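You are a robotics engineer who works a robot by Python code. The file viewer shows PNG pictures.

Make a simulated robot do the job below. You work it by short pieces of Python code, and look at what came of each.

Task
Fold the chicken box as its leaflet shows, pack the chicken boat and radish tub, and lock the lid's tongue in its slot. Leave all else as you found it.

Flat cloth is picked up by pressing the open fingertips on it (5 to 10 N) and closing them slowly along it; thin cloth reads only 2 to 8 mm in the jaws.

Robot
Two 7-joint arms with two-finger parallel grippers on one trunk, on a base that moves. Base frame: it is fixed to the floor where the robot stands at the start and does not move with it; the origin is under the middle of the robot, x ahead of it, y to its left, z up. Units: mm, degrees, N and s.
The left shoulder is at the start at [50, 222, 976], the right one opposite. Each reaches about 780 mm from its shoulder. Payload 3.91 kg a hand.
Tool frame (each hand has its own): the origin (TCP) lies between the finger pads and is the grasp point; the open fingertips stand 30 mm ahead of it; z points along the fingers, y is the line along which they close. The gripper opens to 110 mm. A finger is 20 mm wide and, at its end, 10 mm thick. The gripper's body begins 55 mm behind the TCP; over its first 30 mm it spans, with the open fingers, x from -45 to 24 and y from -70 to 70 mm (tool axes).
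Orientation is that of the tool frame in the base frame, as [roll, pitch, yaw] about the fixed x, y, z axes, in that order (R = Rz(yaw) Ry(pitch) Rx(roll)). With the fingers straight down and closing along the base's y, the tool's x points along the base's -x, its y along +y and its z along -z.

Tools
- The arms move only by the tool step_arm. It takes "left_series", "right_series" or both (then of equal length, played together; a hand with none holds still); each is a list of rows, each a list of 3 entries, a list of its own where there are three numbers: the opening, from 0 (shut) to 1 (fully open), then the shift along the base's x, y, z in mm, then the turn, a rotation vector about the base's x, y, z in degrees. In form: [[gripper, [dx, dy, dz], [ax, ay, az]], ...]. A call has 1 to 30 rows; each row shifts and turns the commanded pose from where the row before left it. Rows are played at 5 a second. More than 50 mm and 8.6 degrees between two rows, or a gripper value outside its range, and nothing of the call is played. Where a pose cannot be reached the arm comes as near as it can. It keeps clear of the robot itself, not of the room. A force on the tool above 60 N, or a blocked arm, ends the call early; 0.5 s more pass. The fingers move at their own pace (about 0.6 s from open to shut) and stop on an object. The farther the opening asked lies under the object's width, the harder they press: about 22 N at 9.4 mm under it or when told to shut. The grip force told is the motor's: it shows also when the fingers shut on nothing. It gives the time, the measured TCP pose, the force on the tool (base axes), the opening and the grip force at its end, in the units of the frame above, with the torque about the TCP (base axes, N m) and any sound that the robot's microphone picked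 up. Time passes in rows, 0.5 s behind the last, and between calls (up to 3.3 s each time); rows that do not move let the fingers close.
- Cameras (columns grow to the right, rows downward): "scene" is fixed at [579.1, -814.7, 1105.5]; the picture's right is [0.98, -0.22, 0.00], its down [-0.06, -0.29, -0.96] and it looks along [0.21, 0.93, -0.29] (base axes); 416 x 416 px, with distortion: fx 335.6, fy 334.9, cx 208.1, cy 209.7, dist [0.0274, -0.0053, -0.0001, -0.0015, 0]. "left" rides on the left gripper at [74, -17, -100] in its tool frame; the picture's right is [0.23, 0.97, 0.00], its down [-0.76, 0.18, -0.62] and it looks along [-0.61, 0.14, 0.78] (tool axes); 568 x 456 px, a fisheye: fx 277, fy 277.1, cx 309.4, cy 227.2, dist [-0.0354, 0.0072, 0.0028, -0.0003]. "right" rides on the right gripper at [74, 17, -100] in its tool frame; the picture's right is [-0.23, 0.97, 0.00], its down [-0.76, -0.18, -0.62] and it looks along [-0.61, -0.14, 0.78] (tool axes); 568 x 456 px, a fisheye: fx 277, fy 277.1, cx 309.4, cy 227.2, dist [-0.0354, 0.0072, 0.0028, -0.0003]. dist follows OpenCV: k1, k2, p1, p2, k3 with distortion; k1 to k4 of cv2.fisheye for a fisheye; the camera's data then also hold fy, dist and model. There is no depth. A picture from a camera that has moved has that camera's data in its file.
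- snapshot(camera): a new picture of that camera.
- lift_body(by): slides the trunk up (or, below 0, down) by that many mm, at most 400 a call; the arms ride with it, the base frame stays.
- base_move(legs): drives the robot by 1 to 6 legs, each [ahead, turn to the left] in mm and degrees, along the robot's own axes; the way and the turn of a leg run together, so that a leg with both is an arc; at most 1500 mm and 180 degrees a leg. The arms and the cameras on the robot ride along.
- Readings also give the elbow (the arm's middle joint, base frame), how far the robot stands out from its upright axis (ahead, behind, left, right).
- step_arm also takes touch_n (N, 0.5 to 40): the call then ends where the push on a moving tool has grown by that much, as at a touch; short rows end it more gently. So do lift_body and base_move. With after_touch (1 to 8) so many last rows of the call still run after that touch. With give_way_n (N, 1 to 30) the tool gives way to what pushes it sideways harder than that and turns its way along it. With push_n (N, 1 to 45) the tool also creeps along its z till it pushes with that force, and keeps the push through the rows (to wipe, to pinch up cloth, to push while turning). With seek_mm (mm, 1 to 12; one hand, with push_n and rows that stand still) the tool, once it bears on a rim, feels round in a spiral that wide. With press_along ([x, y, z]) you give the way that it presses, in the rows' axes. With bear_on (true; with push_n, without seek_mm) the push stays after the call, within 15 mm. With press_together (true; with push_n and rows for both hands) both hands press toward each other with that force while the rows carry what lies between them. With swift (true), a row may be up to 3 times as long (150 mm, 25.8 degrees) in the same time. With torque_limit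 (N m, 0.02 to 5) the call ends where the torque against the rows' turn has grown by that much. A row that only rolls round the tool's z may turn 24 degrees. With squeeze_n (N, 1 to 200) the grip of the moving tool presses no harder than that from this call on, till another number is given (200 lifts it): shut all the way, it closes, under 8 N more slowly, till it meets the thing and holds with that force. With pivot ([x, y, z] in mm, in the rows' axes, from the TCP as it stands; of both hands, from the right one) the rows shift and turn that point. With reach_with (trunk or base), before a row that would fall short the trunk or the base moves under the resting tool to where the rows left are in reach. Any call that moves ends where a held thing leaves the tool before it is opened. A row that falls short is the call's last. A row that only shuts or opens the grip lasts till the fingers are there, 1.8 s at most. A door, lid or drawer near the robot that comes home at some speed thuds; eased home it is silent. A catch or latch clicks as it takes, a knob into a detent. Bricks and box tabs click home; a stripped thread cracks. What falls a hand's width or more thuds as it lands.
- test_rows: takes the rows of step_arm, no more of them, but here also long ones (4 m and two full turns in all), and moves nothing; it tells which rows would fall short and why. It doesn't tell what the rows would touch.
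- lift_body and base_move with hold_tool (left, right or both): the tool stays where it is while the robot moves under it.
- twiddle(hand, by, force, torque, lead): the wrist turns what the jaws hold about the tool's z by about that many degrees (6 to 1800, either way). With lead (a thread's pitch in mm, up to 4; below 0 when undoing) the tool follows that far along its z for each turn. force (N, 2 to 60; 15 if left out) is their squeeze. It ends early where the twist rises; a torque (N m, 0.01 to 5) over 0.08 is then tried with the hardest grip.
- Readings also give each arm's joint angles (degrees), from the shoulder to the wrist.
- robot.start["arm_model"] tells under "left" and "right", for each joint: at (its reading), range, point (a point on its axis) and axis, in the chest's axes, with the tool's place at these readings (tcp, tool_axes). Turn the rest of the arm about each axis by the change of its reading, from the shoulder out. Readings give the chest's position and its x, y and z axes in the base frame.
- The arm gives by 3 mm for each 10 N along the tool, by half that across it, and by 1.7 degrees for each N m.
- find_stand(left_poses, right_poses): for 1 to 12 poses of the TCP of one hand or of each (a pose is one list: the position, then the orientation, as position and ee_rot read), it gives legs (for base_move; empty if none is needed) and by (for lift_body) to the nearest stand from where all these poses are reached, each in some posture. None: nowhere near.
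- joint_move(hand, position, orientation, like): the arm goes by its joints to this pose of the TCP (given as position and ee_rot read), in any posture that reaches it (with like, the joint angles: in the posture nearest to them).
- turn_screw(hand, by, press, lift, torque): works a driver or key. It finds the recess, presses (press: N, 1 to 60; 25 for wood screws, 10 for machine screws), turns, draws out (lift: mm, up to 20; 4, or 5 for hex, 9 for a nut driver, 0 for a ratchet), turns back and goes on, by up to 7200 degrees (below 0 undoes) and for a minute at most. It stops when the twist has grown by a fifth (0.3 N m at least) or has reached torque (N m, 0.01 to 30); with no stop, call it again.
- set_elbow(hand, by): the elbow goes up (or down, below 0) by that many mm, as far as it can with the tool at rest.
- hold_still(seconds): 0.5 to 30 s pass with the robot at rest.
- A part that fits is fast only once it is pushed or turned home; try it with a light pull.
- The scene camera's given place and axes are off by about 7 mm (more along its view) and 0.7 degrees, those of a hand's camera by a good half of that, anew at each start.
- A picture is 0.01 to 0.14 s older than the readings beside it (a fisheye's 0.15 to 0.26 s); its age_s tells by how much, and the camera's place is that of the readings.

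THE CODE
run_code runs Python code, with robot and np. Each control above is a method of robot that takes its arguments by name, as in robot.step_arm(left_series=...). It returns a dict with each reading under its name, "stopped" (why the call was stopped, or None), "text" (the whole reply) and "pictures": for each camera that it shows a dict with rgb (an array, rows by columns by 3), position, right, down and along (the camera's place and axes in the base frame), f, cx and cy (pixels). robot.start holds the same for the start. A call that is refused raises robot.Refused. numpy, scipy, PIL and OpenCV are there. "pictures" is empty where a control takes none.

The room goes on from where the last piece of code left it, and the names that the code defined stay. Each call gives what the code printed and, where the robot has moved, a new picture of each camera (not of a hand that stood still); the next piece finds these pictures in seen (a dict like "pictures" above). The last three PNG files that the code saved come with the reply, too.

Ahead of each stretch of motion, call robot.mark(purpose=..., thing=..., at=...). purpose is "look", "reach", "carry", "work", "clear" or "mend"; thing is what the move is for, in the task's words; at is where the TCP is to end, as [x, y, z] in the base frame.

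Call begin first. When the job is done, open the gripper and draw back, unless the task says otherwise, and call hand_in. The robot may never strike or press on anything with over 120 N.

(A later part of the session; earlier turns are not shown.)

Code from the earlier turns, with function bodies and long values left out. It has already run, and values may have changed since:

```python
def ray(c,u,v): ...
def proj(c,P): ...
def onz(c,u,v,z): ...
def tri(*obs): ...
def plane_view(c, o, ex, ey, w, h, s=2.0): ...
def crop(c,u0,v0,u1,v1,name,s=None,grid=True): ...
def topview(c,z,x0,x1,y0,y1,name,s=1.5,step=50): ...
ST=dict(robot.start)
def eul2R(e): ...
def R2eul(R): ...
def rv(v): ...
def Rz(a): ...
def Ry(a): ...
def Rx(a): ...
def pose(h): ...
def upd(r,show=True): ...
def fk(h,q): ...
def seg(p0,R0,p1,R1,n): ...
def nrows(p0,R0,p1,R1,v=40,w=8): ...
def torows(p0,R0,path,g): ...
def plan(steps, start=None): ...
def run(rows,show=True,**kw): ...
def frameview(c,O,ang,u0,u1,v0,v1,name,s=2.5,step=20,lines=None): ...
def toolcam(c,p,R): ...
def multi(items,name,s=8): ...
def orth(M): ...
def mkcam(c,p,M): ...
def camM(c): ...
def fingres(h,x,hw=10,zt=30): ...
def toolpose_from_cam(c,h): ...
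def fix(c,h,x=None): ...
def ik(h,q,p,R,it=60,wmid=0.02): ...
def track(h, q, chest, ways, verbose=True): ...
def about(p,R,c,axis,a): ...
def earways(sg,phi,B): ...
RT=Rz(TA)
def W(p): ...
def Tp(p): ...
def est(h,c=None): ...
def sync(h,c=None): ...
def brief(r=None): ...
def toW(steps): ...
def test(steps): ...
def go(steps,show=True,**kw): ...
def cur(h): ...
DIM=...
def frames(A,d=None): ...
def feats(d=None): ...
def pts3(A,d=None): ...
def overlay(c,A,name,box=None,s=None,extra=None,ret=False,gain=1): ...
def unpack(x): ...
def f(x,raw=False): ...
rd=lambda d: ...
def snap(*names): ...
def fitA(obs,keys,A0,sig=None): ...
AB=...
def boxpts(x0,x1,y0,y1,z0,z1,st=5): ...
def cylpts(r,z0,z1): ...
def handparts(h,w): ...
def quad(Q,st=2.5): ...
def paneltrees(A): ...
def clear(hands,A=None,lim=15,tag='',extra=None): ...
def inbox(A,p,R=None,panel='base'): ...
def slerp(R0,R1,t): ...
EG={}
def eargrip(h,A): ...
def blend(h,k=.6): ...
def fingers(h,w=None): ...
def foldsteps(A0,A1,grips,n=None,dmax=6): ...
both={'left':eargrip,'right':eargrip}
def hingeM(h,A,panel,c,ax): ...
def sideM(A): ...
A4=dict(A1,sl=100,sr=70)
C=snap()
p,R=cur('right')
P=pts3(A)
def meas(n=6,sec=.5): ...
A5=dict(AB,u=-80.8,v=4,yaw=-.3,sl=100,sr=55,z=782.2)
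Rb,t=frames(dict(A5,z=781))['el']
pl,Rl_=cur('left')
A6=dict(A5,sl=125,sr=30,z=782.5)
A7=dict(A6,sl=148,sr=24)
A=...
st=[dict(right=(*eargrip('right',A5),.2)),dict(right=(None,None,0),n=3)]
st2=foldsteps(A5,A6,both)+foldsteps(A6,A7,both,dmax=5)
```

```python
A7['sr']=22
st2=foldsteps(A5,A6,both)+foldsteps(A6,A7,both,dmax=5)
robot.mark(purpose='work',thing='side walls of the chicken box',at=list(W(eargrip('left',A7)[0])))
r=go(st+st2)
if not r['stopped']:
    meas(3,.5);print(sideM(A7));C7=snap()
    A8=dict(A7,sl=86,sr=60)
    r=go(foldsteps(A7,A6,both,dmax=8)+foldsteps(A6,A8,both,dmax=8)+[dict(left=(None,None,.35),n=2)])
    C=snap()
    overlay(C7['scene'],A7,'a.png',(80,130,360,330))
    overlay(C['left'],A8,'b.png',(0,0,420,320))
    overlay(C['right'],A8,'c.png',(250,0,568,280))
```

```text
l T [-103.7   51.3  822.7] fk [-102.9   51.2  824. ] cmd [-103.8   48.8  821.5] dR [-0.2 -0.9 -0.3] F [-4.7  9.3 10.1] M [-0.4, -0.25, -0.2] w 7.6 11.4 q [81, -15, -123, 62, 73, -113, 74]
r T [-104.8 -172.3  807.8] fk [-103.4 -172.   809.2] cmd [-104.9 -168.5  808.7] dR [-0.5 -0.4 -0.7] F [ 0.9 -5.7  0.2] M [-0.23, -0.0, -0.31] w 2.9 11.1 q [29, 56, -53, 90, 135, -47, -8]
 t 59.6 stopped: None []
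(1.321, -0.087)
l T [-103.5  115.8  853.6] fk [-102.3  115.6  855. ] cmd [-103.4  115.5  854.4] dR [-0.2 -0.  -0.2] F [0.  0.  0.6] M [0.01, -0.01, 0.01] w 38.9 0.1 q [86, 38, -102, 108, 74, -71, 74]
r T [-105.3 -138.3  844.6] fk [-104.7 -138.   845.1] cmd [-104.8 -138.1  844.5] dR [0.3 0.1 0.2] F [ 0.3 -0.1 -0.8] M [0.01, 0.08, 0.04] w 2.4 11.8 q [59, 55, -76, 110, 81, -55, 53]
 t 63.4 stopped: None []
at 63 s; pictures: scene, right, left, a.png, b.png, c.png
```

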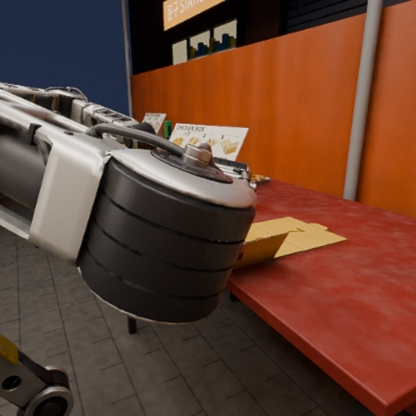

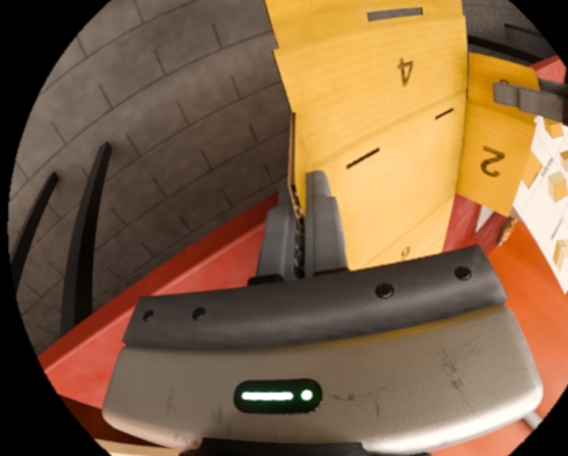

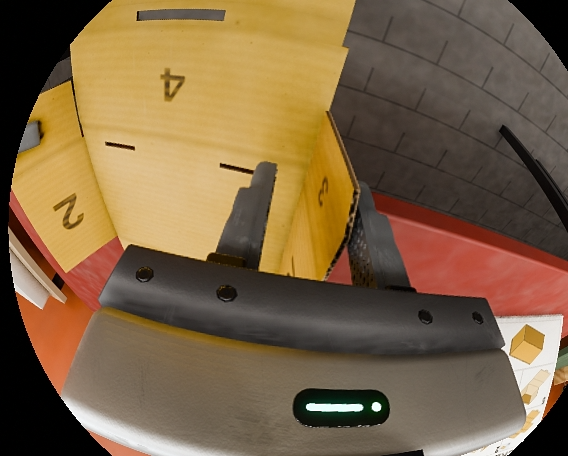

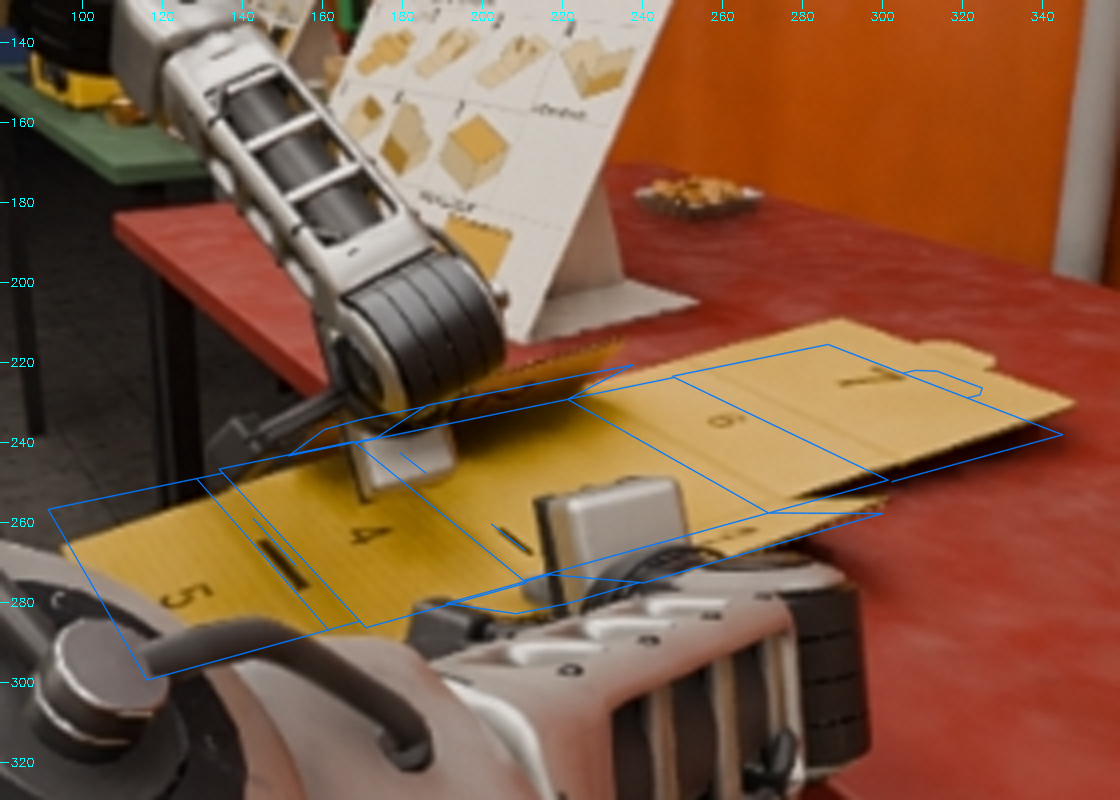

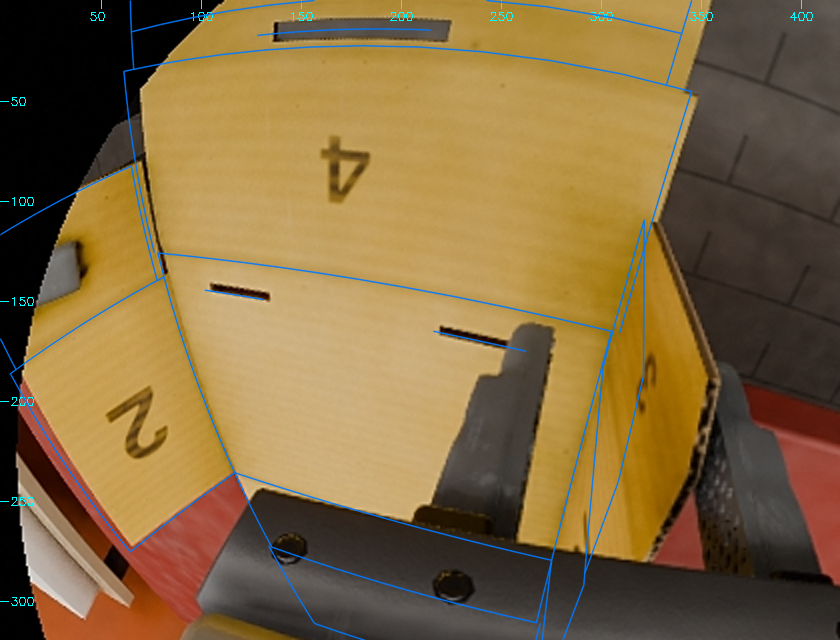

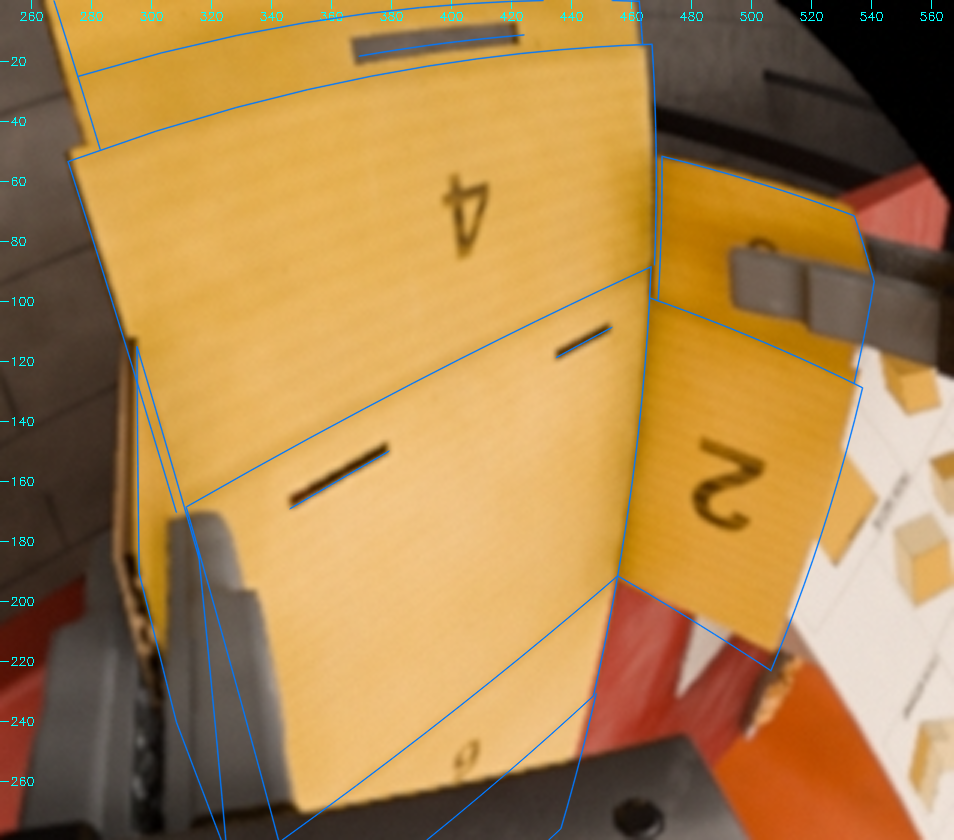

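```python
r=go([dict(left=(None,None,.8),n=2)])
C=snap()
crop(C['left'],300,90,450,300,'a.png')
crop(C['right'],420,40,568,240,'b.png')
overlay(C7['left'],A7,'c.png',(0,0,420,320))
```

```text
l T [-103.6  115.5  853.6] fk [-102.4  114.8  855. ] cmd [-103.4  115.5  854.4] dR [-0.2 -0.  -0.2] F [ 0.1  0.9 -0.1] M [0.01, 0.04, 0.0] w 87.8 0.0 q [86, 37, -102, 108, 74, -71, 74]
r T [-105.2 -138.5  844.5] fk [-104.2 -138.6  844.8] cmd [-104.8 -138.1  844.5] dR [0.3 0.1 0.2] F [ 0.1  0.3 -0.9] M [-0.0, 0.05, 0.02] w 2.4 11.9 q [59, 55, -76, 110, 81, -55, 53]
 t 64.4 stopped: None []
at 64 s; pictures: scene, left, a.png, b.png, c.png
```

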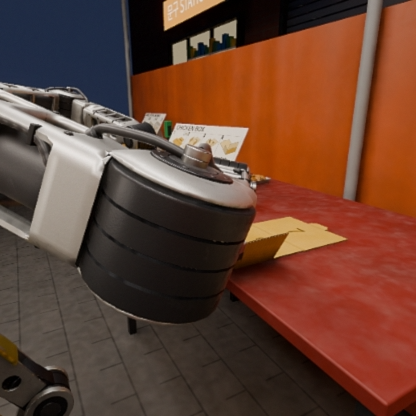

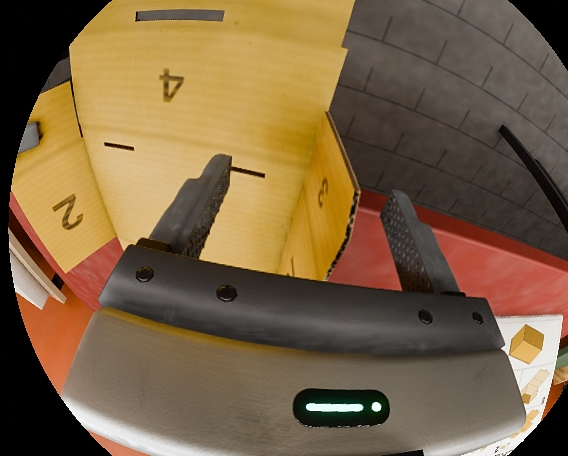

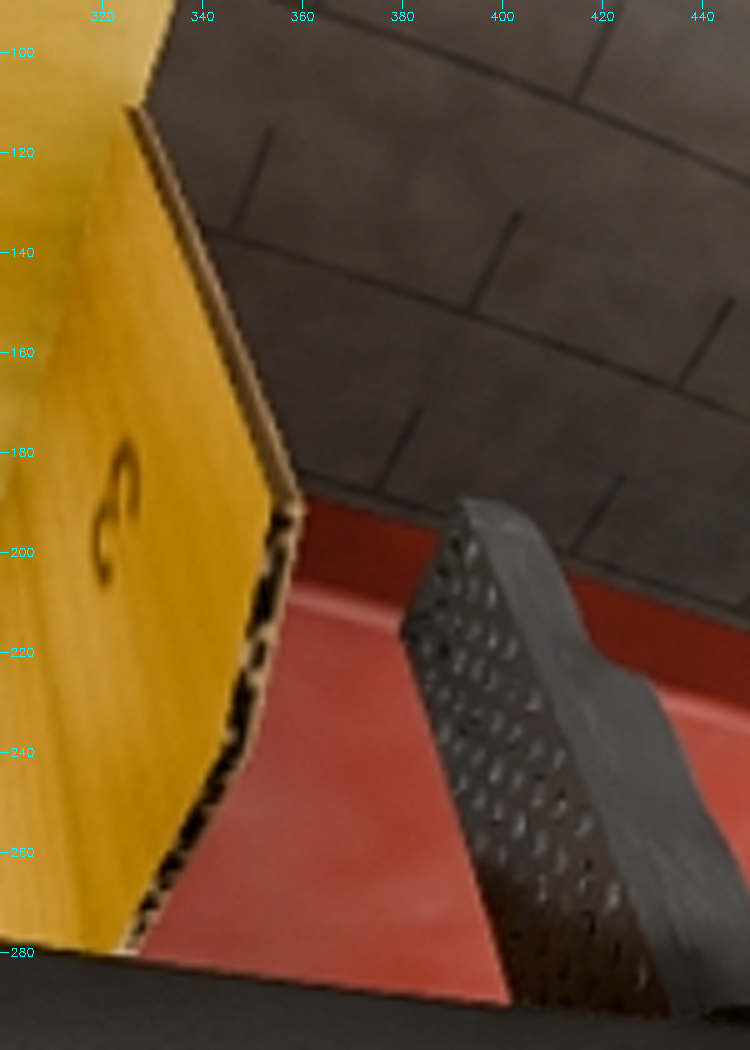

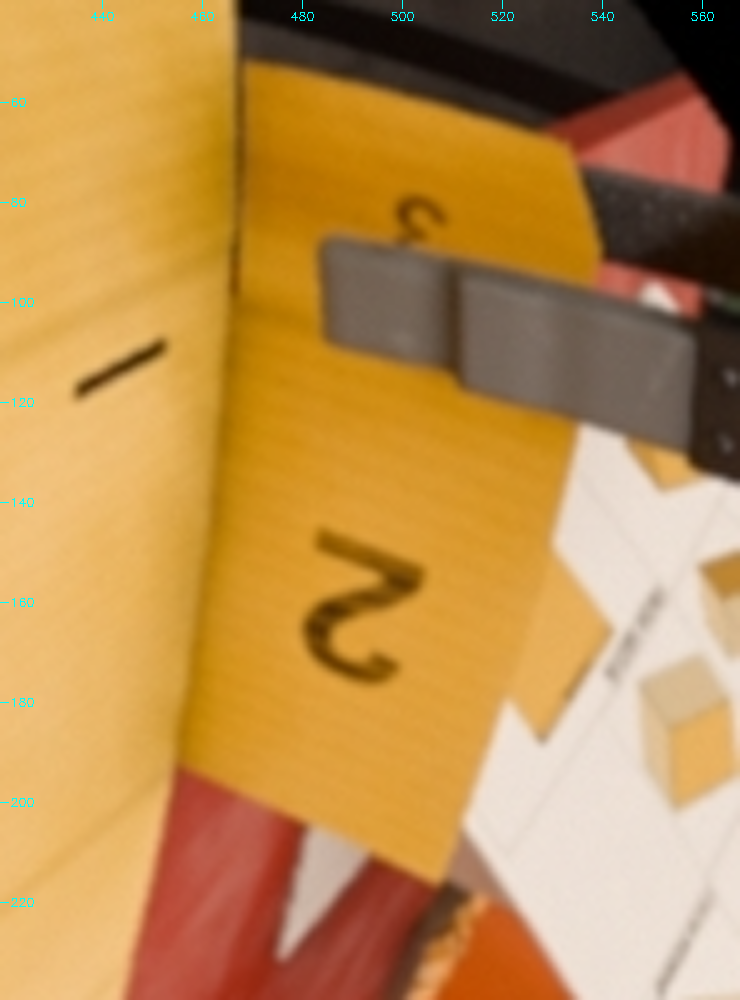

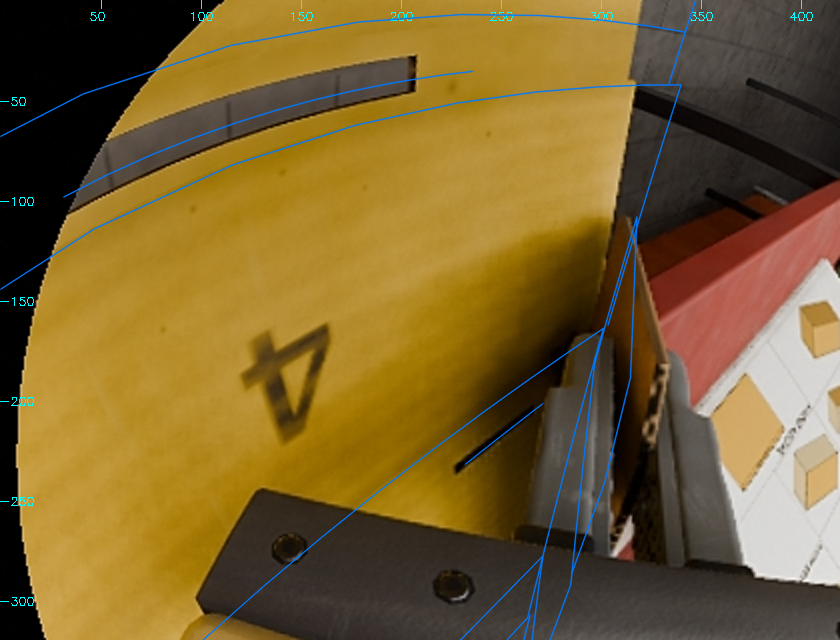

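```python
A9=fitA([(C['left'],dict(earBL=(354,191),earAL=(325,111),slotOR=(104.5,143.5),slotIR=(134,148),slotOL=(265,176),baseBR=(116,236),sideBR=(66,272),fTL=(348,48))),(C['right'],dict(earBL=(533.5,68),earCL=(540,90),sideBL=(508,217),baseBL=(455,193),slotIL=(434.5,118),slotOL=(453,108),slotOR=(346,167),slotIR=(379,148.5)))],['u','v','yaw','z','sl','sr','el'],dict(A8,sl=74),dict(z=1))
A7f=fitA([(C7['scene'],dict(lidL=(290,209),lidR=(348,229.7),sideBL=(235,214),iEL=(95,266.5),tsL=(145.5,264.5),tsR=(155.5,276.5),sideBR=(301.5,254),baseBR=(275,253.7))),(C7['left'],dict(earAL=(310,108),earBL=(327,182),fTL=(317,40),tsL=(207.5,36),slotIL=(227.5,234.5)))],['u','v','yaw','z','pitch','roll','sl','sr','el','f','b'],A7)
def handlines(p,R):
    L=[]
    for z in(-55,-108): L.append([p+R@[x,y,z] for x,y in((24,57),(24,-57),(-24,-57),(-24,57),(24,57))])
    return L
pp,RR=toolpose_from_cam(C7['left'],'left')
overlay(C7['scene'],A7f,'a.png',(120,190,260,300),extra=handlines(np.array([-103.3,51.2,823.3]),RT.T@RR))
```

```text
{'u': -80.1, 'v': 5.4, 'yaw': -0.6, 'z': 780.5, 'pitch': 0.0, 'roll': 0.0, 'sl': 77.2, 'sr': 57.6, 'el': 0.0, 'er': 0.0, 'f': 0.0, 's': 0.0, 'i': 0.0, 'b': 0.0, 'l': 0.0, 't': 0.0}
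res [[-0.2, 1.6], [0.3, -0.1], [-0.1, 0.3], [-0.1, 0.6], [-0.1, -1.0], [2.0, -1.1], [-1.2, 0.3], [0.3, -0.4], [0.6, 1.1], [0.6, -0.2], [0.3, -0.8], [-0.7, -2.2], [-0.5, -0.1], [-0.5, 0.1], [-0.0, 0.1], [-0.3, -0.1]]
{'u': -79.1, 'v': 1.8, 'yaw': -0.8, 'z': 780.0, 'pitch': -4.7, 'roll': -0.4, 'sl': 141.6, 'sr': 20.9, 'el': -2.3, 'er': 0.0, 'f': -1.9, 's': 0.0, 'i': 0.0, 'b': -1.5, 'l': 0.0, 't': 0.0}
res [[-1.3, -0.1], [0.1, 0.1], [1.3, -0.3], [-0.6, -0.1], [-1.2, -0.1], [-0.8, -0.1], [-0.9, 0.1], [-2.1, -0.1], [-0.0, 0.3], [-0.0, 0.0], [-0.2, -0.1], [-0.0, 0.3], [-0.1, 0.1]]
at 64 s; pictures: a.png
```

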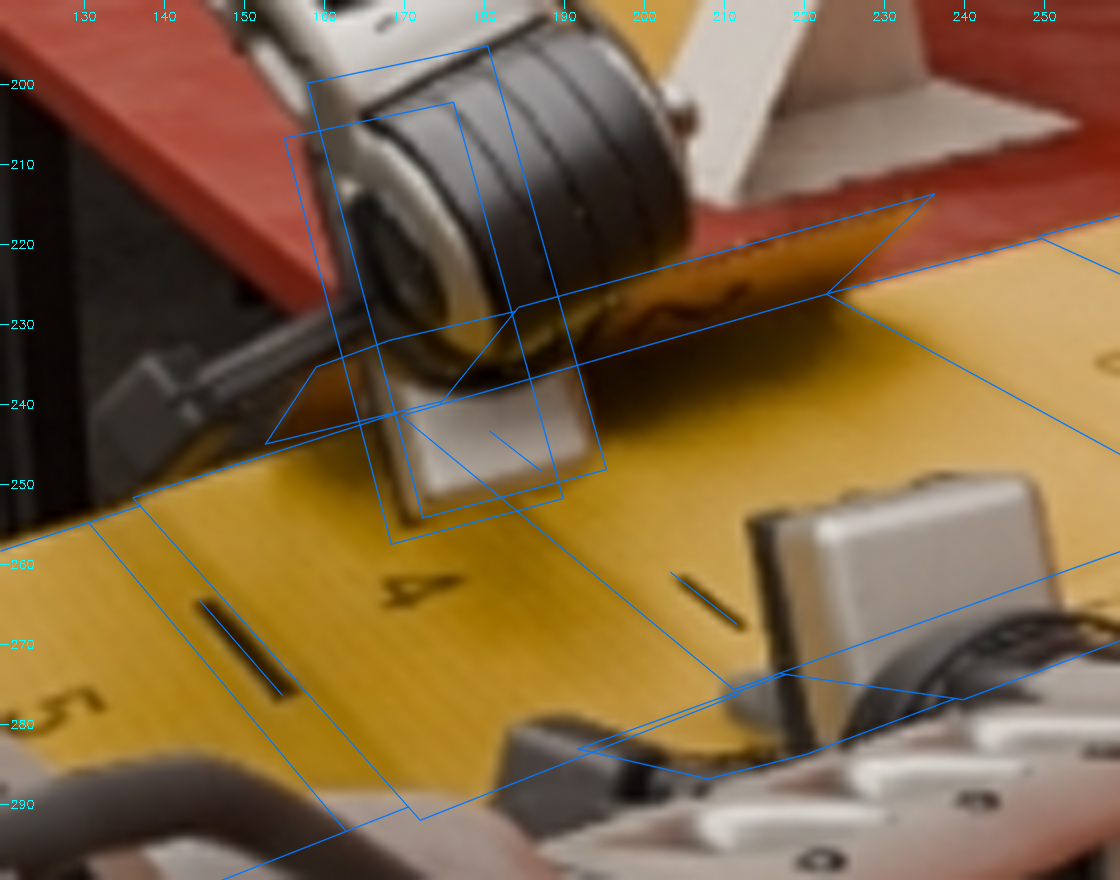

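```python
pl,Rl_=cur('left')
A10=dict(A8,sl=77,sr=60,z=782.5);A11=dict(A10,sr=80);A12=dict(A10,sr=138)
park=(pl+[0,125,50],Rx(-8)@Rl_)
clear({'left':(*park,50),'right':(*eargrip('right',A12),2)},A12)
st=foldsteps(A10,A12,{'right':eargrip},dmax=6)
for i,s_ in enumerate(st):
    if i<2: s_['left']=(pl+np.array([0,16,50])*(i+1)/2,Rl_,.5)
    elif i<6: s_['left']=(pl+np.array([0,16,50])+np.array([0,109,0])*(i-1)/4,slerp(Rl_,park[1],(i-1)/4))
test(st)
robot.mark(purpose='work',thing='right side wall of the chicken box',at=list(W(eargrip('right',A12)[0])))
r=go(st)
if not r['stopped']:
    for j in range(5):
        r=meas(10,.5);print(r['clock'],sideM(A12)[1],np.round(RT.T@ST['right_force'],2).tolist())
```

```text
r.f+-er 0; r.f--er 2; hands 44
13 every row is in reach
l T [-103.9  240.9  904.9] fk [-102.1  240.5  905.4] cmd [-103.4  240.5  904.4] dR [-0.   0.   0.1] F [ 0.5 -0.2 -0.1] M [0.02, -0.01, 0.0] w 54.1 0.2 q [89, 63, -97, 112, 87, -68, 49]
r T [-103.7  -49.   832.7] fk [-103.3  -48.5  832.4] cmd [-104.3  -48.3  831.4] dR [ 0.5  0.3 -0.1] F [0.1 0.9 1.4] M [0.23, 0.01, 0.05] w 2.4 11.4 q [84, -8, -117, 71, 75, -109, 78]
 t 67.4 stopped: None []
72.5 0.212 [-0.02, 0.25, 0.68]
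77.6 0.21 [0.17, -0.0, 0.58]
82.7 0.211 [0.06, 0.01, 0.57]
87.8 0.218 [-0.03, 0.06, 0.66]
92.9 0.207 [0.01, 0.04, 0.57]
at 93 s; pictures: scene, right, left
```

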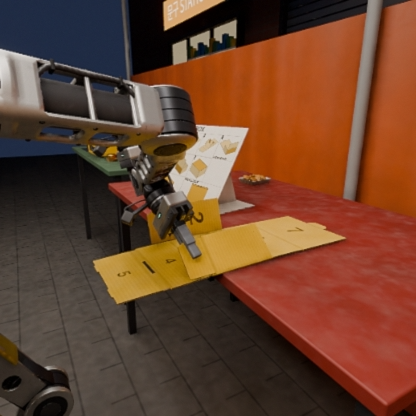

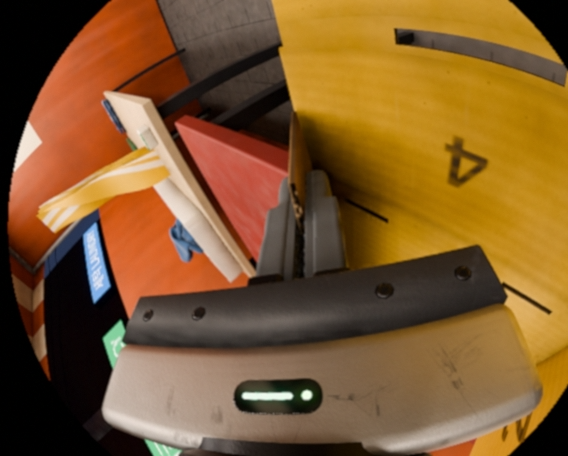

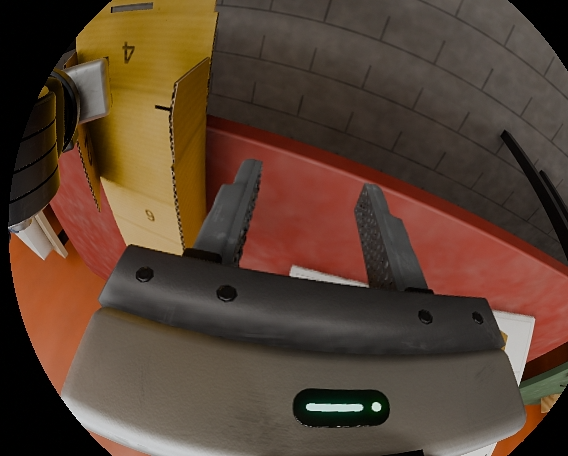

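```python
C=snap()
def chestT(): return Tp(ST['chest position'])
def ways(h,As,grip):
    out=[]
    for A0_,A1_ in zip(As,As[1:]):
        st=foldsteps(A0_,A1_,{h:grip},dmax=8)
        out+=[('' if i<len(st)-1 else str({k:round(A1_[k]) for k in A1_ if A1_[k]!=A0_[k]}),*s[h][:2]) for i,s in enumerate(st)]
    return out
for wv in(75,62):
    As=[A12,dict(A12,sr=wv),dict(A12,sr=wv,er=90),dict(A12,sr=wv,er=120),dict(A12,sr=wv,er=135)]
    track('right',ST['right_joint angles'],chestT(),ways('right',As,eargrip))
    test([dict(s,w=30) for s in foldsteps(As[0],As[1],{'right':eargrip},dmax=16)+foldsteps(As[1],As[-1],{'right':eargrip},dmax=7.5)])
crop(C['left'],60,0,270,260,'a.png')
```

```text
r {'sr': 75} [80, 46, -96, 111, 75, -62, 69] err 0.0 margin 33 elbow [-268. -421. 1087.]
r {'er': 90} [77, 28, -87, 90, 81, -83, 152] err 0.0 margin 20 elbow [-222. -346. 1068.]
r {'er': 120} [67, 23, -69, 80, 75, -95, 172] err 0.0 margin 0 elbow [-227. -324. 1023.]
r {'er': 135} [49, 9, -34, 76, 45, -115, 172] err 0.0 margin 0 elbow [-253. -259.  947.]
22 every row is in reach
r {'sr': 62} [74, 54, -93, 110, 83, -50, 57] err 0.0 margin 34 elbow [-304. -451. 1074.]
r {'er': 90} [75, 38, -85, 93, 88, -72, 144] err 0.0 margin 28 elbow [-247. -388. 1066.]
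r {'er': 120} [74, 34, -83, 83, 94, -76, 165] err 0.0 margin 7 elbow [-239. -373. 1061.]
r {'er': 135} [88, 32, -106, 79, 114, -65, 172] err 0.0 margin 0 elbow [-226. -365. 1115.]
23 every row is in reach
at 93 s; pictures: scene, a.png
```

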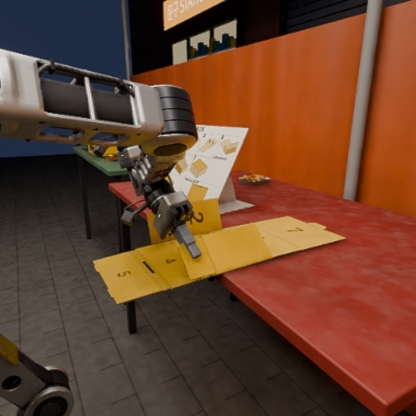

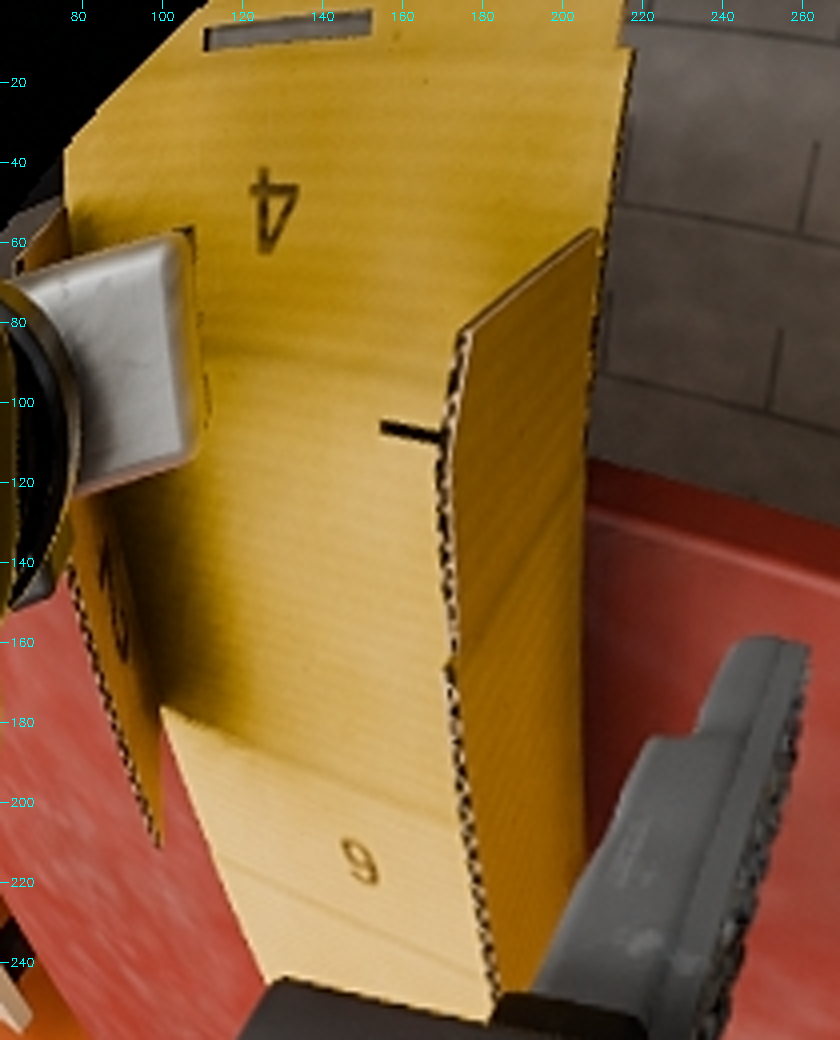

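```python
A13=fitA([(C['left'],dict(earBL=(173.5,82),earAL=(207,56.5),slotIL=(154.5,106),fTL=(218,12),sideFL=(170.5,165),baseBR=(99.5,176),sideBR=(99.5,211),tsR=(110.5,9),tsL=(152,4.5)))],['u','v','yaw','sl','sr'],dict(A12,z=782))
A13.update(sr=138,z=782.5)
A13.update(u=(A13['u']+A12['u'])/2,v=(A13['v']+A12['v'])/2,yaw=(A13['yaw']+A12['yaw'])/2)
A14=dict(A13,sr=72)
st=foldsteps(A12,A14,{'right':eargrip},dmax=7.5)
pg,Rg=eargrip('left',A14);pl,Rl_=cur('left');pre=pg-58*Rg[:,2]
n=len(st)
for i in range(4,n):
    t=(i-3)/(n-4);st[i]['left']=(pl+(pre-pl)*t,slerp(Rl_,Rg,t),.35)
st+=[dict(left=(pg,Rg,.35),v=20)]
for a in(0,45,70,90,115,136):
    A=dict(A14,sl=64,sr=64,el=a,er=a);clear({h:(*eargrip(h,A),2.5) for h in EG},A,lim=12,tag=str(a))
robot.mark(purpose='reach',thing='left ear of the chicken box',at=list(W(pg)))
r=go(st);C=snap()
overlay(C['left'],A14,'a.png',(0,0,420,320))
```

```text
{'u': -82.7, 'v': 7.5, 'yaw': -0.6, 'z': 782.0, 'pitch': 0.0, 'roll': 0.0, 'sl': 75.1, 'sr': 135.6, 'el': 0.0, 'er': 0.0, 'f': 0.0, 's': 0.0, 'i': 0.0, 'b': 0.0, 'l': 0.0, 't': 0.0}
res [[0.1, 3.5], [0.6, -0.1], [0.8, -0.5], [-0.5, -1.5], [-0.2, 5.3], [0.6, -3.1], [0.2, 1.0], [-2.2, -0.7], [-1.8, -0.3]]
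0 l.f+-el 2; l.f--el 0; r.f+-er 0; r.f--er 2; hands 217
45 l.f+-el 2; l.f--el 0; r.f+-er 0; r.f--er 2; hands 96
70 l.f+-el 2; l.f--el 0; r.f+-er 0; r.f--er 2; hands 56
90 l.f+-el 2; l.f--el 0; r.f+-er 0; r.f--er 2; hands 62
115 l.f+-el 2; l.f--el 0; r.f+-er 0; r.f--er 2; hands 88
136 l.f+-el 2; l.f--sl 8; l.f--el 0; r.f+-sr 8; r.f+-er 0; r.f--er 2; hands 146
l T [-103.5  131.1  850.4] fk [-103.1  131.   852.2] cmd [-104.   130.8  852. ] dR [-0.1 -0.1 -0.2] F [ 0.   0.4 -0.7] M [0.03, 0.01, 0.03] w 39.0 0.1 q [82, 47, -98, 110, 76, -61, 67]
r T [-106.6 -123.7  850.1] fk [-105.  -122.6  851.4] cmd [-105.9 -122.6  850.8] dR [-0.2  0.1  0.1] F [-0.2  0.8  0.4] M [0.04, 0.04, 0.03] w 2.4 11.5 q [82, 48, -100, 111, 77, -57, 68]
 t 95.6 stopped: None []
at 96 s; pictures: scene, right, left, a.png
```

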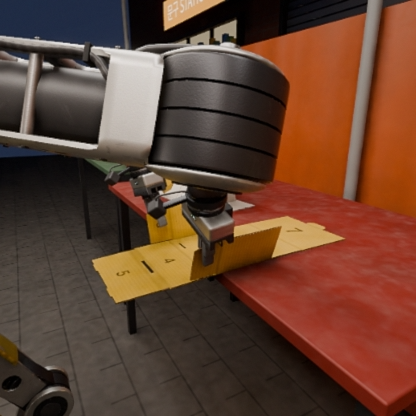

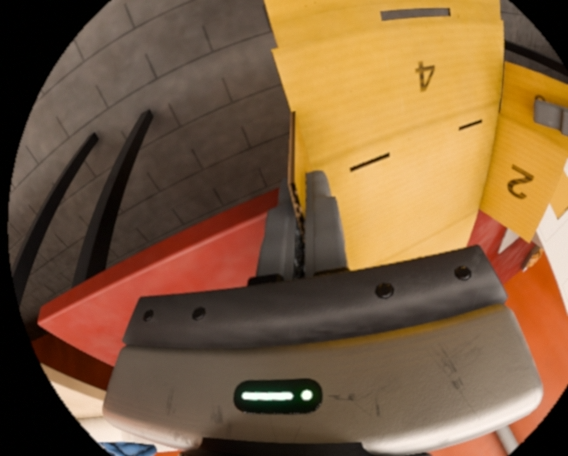

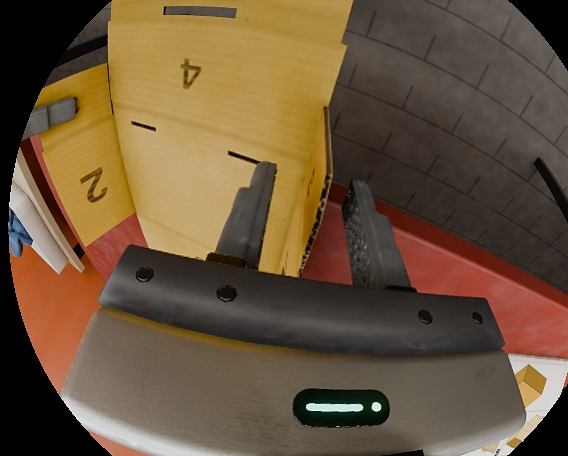

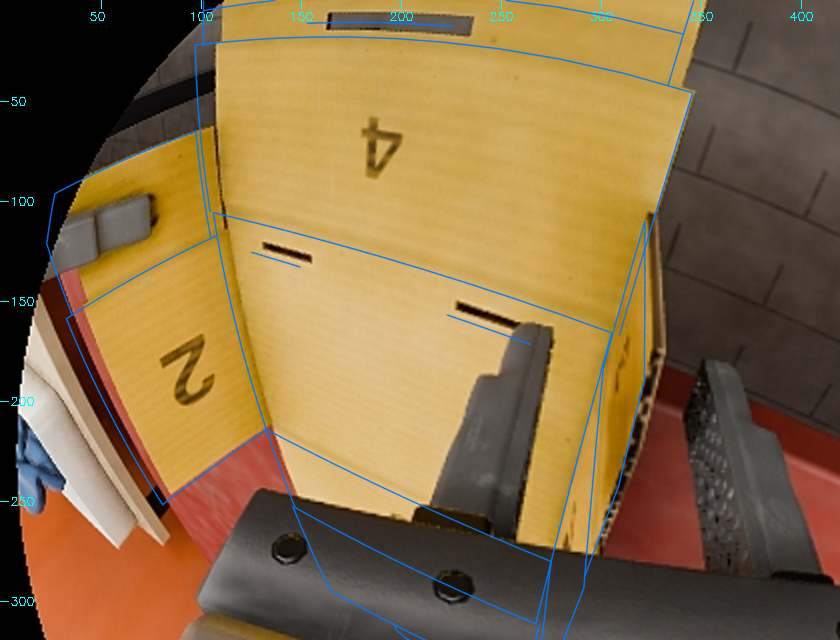

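```python
r=meas(2);brief(r);print(sideM(A14));C=snap()
overlay(C['left'],A14,'a.png',(0,0,420,320))
overlay(C['right'],A14,'b.png',(250,0,568,280))
```

```text
l T [-104.2  130.3  852.3] fk [-103.4  131.3  852.3] cmd [-104.   130.8  852. ] dR [-0.1 -0.1 -0.1] F [-0.2 -0.2 -0. ] M [-0.02, 0.03, 0.02] w 39.0 0.1 q [82, 47, -98, 110, 76, -61, 67]
r T [-106.6 -123.7  850.1] fk [-105.  -122.6  851.5] cmd [-105.9 -122.6  850.8] dR [-0.2  0.1  0.1] F [0.  0.5 0.6] M [0.01, 0.01, 0.04] w 2.4 11.6 q [82, 48, -100, 111, 77, -57, 68]
 t 96.6 stopped: None []
(0.009, -0.039)
at 97 s; pictures: scene, a.png, b.png
```

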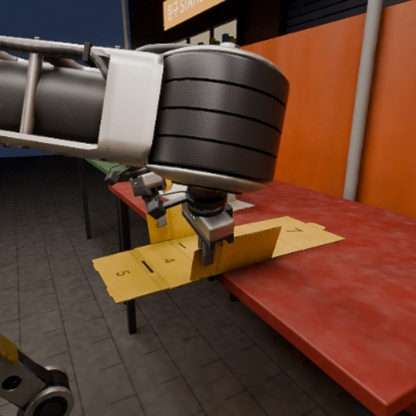

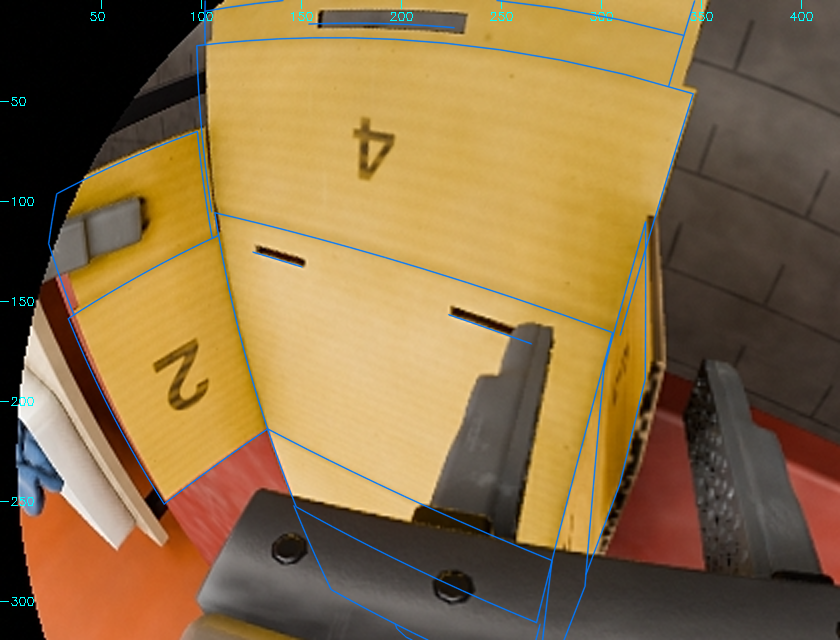

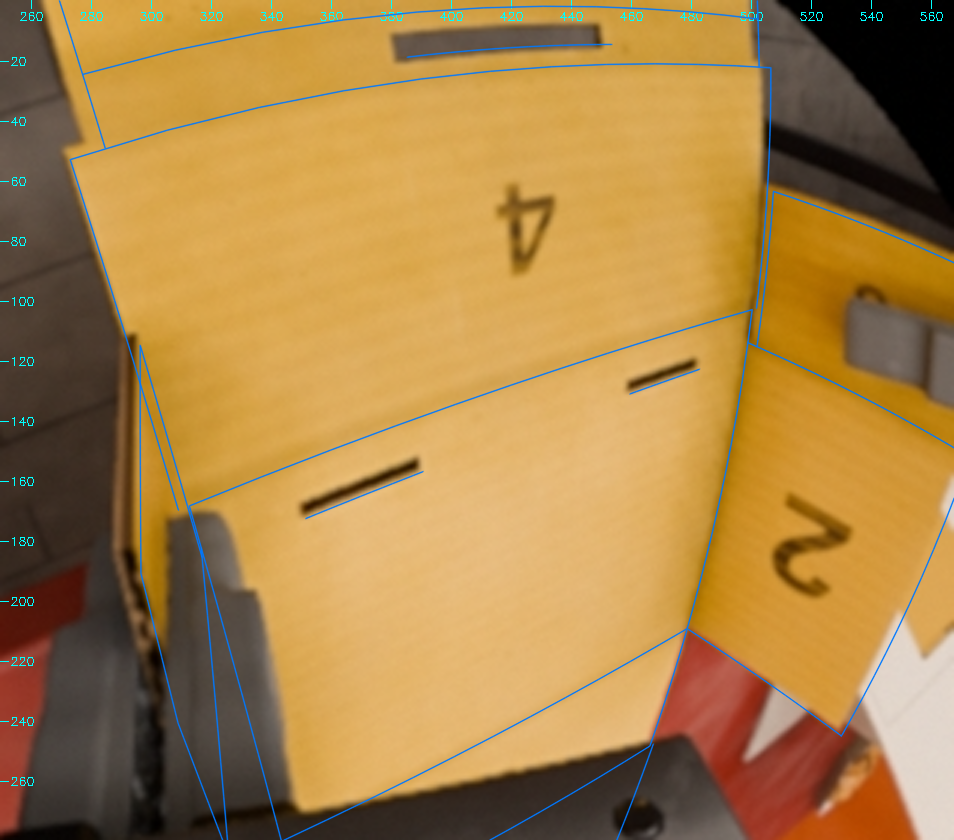

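```python
A15=dict(A14,sl=74.5,z=782.2);A16=dict(A15,sl=64,sr=64,el=45,er=45);A17=dict(A16,el=122,er=122)
robot.mark(purpose='work',thing='ears of the chicken box',at=list(W(eargrip('right',A17)[0])))
go([dict(left=(*eargrip('left',A15),0),n=4)],False)
st=foldsteps(A15,A16,both,dmax=7.5)+foldsteps(A16,A17,both,dmax=7.5)
test(st+foldsteps(A17,dict(A17,el=138,er=138),both))
r=go(st);meas(2);brief()
def earM(A): return hingeM('left',A,'sl',[DIM['ue'],0,0],[0,-1,0]),hingeM('right',A,'sr',[DIM['ue'],0,0],[0,-1,0])
print(earM(A17))
```

```text
20 every row is in reach
l T [-47.2 115.3 860.4] fk [-46.6 115.  860.9] cmd [-49.1 114.3 860.8] dR [ 0.5 -0.2 -0.1] F [-0.6  3.2 -0.5] M [0.26, -0.09, -0.08] w 2.5 11.5 q [81, 33, -92, 81, 99, -73, 165]
r T [ -50.9 -104.   859.6] fk [ -49.4 -104.6  861.9] cmd [ -50.8 -103.3  860.8] dR [-0.7 -0.4 -0.3] F [ 0.1 -3.6  1.9] M [-0.34, -0.08, 0.12] w 2.4 11.8 q [81, 34, -92, 83, 98, -72, 169]
 t 101.9 stopped: None []
l T [-47.4 115.3 860.3] fk [-46.5 115.2 860.9] cmd [-49.1 114.3 860.8] dR [ 0.5 -0.2 -0.1] F [-0.   3.3 -0.3] M [0.26, -0.09, -0.06] w 2.5 11.6 q [81, 33, -92, 82, 99, -73, 165]
r T [ -50.9 -104.   859.6] fk [ -49.9 -104.8  861.3] cmd [ -50.8 -103.3  860.8] dR [-0.8 -0.4 -0.5] F [-0.  -3.2  1.5] M [-0.28, -0.08, 0.07] w 2.4 11.2 q [81, 34, -92, 84, 98, -72, 169]
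(0.035, 0.056)
at 103 s; pictures: scene, right, left
```

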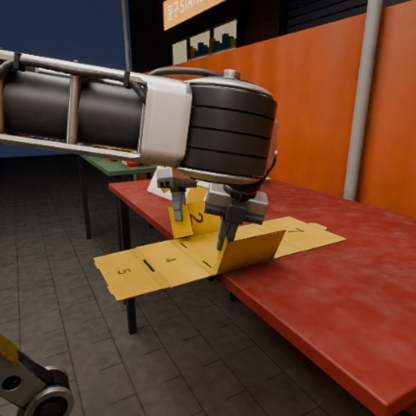

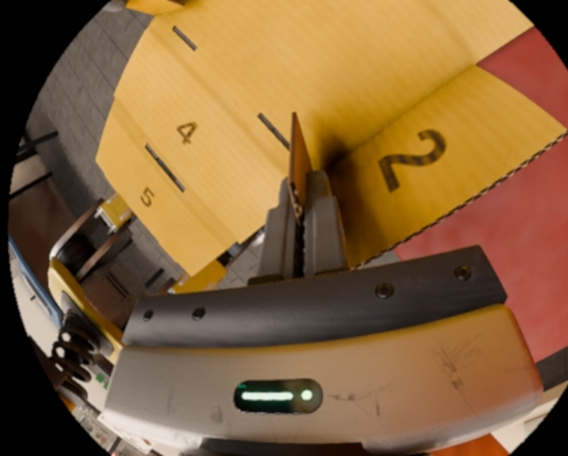

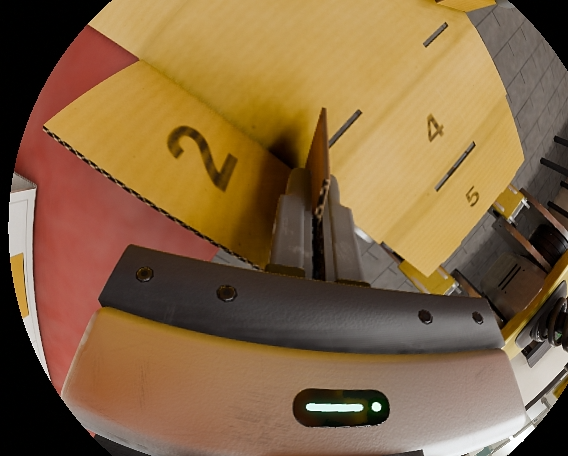

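```python
A18=dict(A17,el=137,er=137);A19=dict(A17,el=78,er=78,sl=67,sr=67)
clear({h:(*eargrip(h,A19),30) for h in EG},A19)
r=go(foldsteps(A17,A18,both,dmax=5));print(earM(A18))
r=go(foldsteps(A18,A19,both,dmax=7.5)+[dict(left=(None,None,.3),right=(None,None,.3),n=3)])
C=snap()
overlay(C['left'],A19,'a.png',(0,0,568,320))
overlay(C['right'],A19,'b.png',(0,0,568,320))
```

```text
l.f--el 14; r.f+-er 14; hands 34
l T [-40.  120.9 857.4] fk [-39.5 120.9 859. ] cmd [-41.6 119.5 858.2] dR [ 0.2 -0.2 -0.1] F [-0.1  3.2  1. ] M [0.24, -0.11, -0.06] w 2.7 11.7 q [90, 31, -108, 77, 115, -66, 172]
r T [ -42.5 -110.1  859.3] fk [ -42.4 -109.1  860.4] cmd [ -43.3 -108.6  858.2] dR [-0.5 -0.5 -0.3] F [-0.  -2.1  1. ] M [-0.17, -0.14, 0.04] w 2.6 11.3 q [97, 29, -118, 79, 122, -59, 173]
 t 104.1 stopped: None []
(0.039, 0.059)
l T [-75.5 105.9 860.9] fk [-74.7 105.8 863.1] cmd [-76.2 106.6 862.5] dR [ 0.1  0.  -0.1] F [-0.2 -0.6  0.1] M [-0.02, -0.0, 0.0] w 32.6 0.1 q [93, 35, -110, 96, 96, -60, 136]
r T [-78.1 -95.6 861.2] fk [-76.9 -95.7 863.3] cmd [-77.7 -95.2 862.5] dR [ 0.3 -0.2 -0.1] F [-1.7  1.   0.2] M [0.03, -0.02, 0.01] w 32.2 0.0 q [100, 32, -119, 97, 102, -53, 138]
 t 106.6 stopped: None []
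at 107 s; pictures: scene, right, left, a.png, b.png
```

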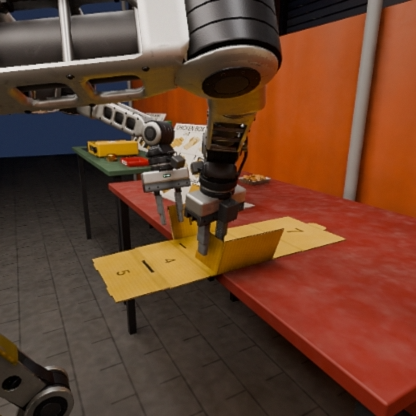

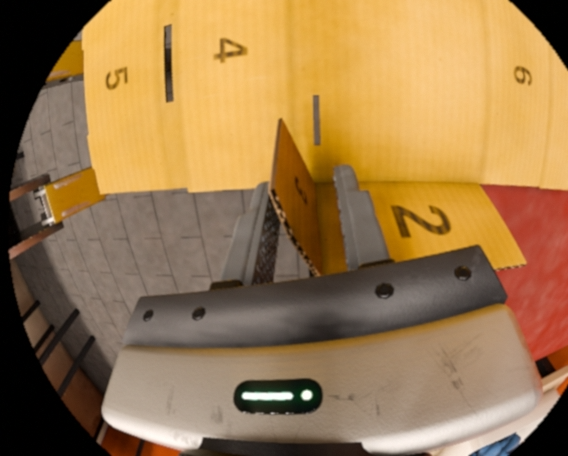

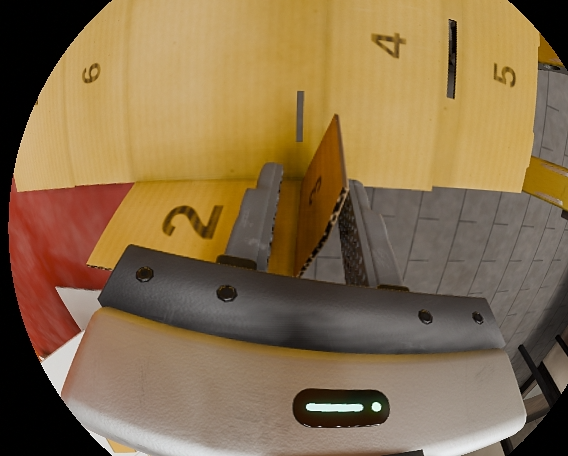

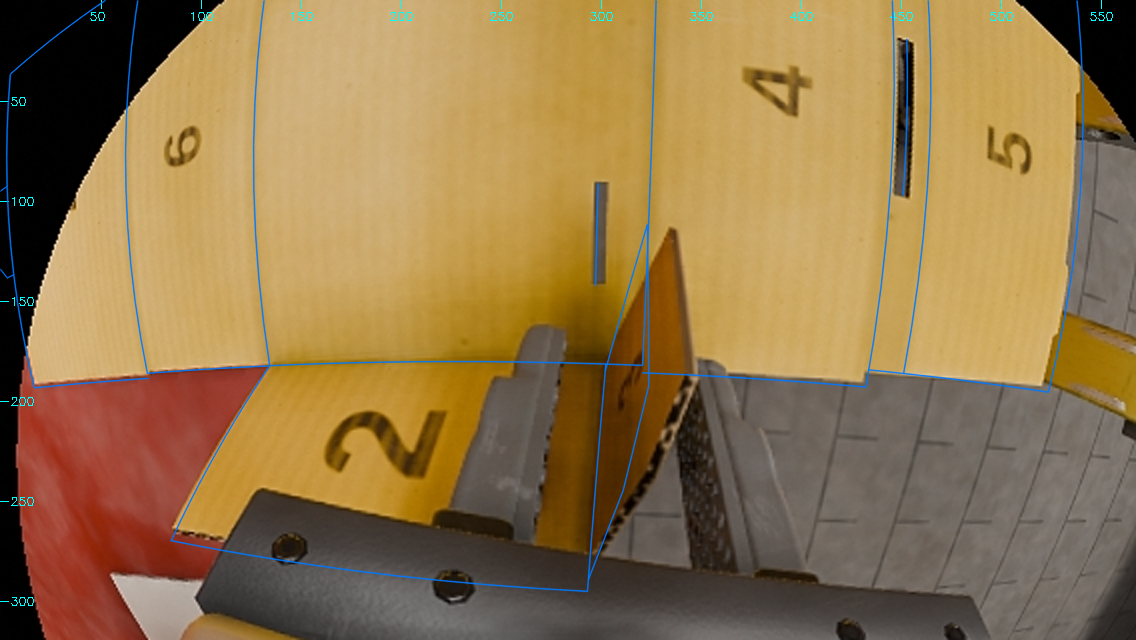

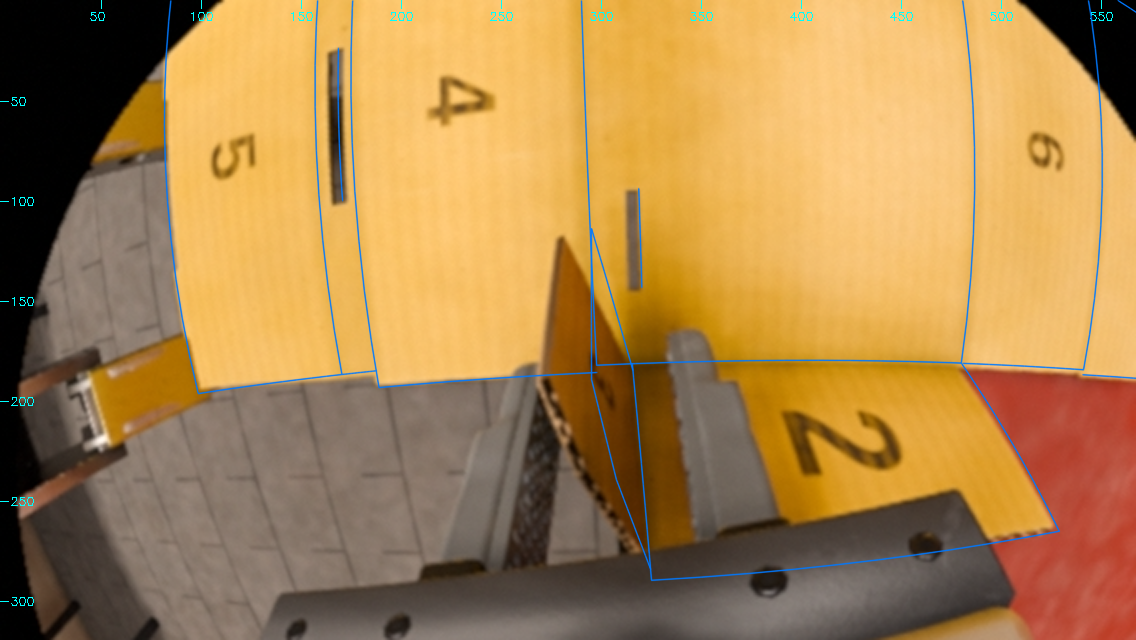

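```python
meas(1);C=snap()
multi([(C['left'],280,80,370,290),(C['right'],250,80,340,290)],'a.png',s=6)
multi([(C['left'],0,170,150,285),(C['right'],470,170,568,285)],'b.png',s=6)
multi([(C['left'],420,10,560,200),(C['right'],70,10,200,200)],'c.png',s=6)
```

```text
at 107 s; pictures: scene, a.png, b.png, c.png
```

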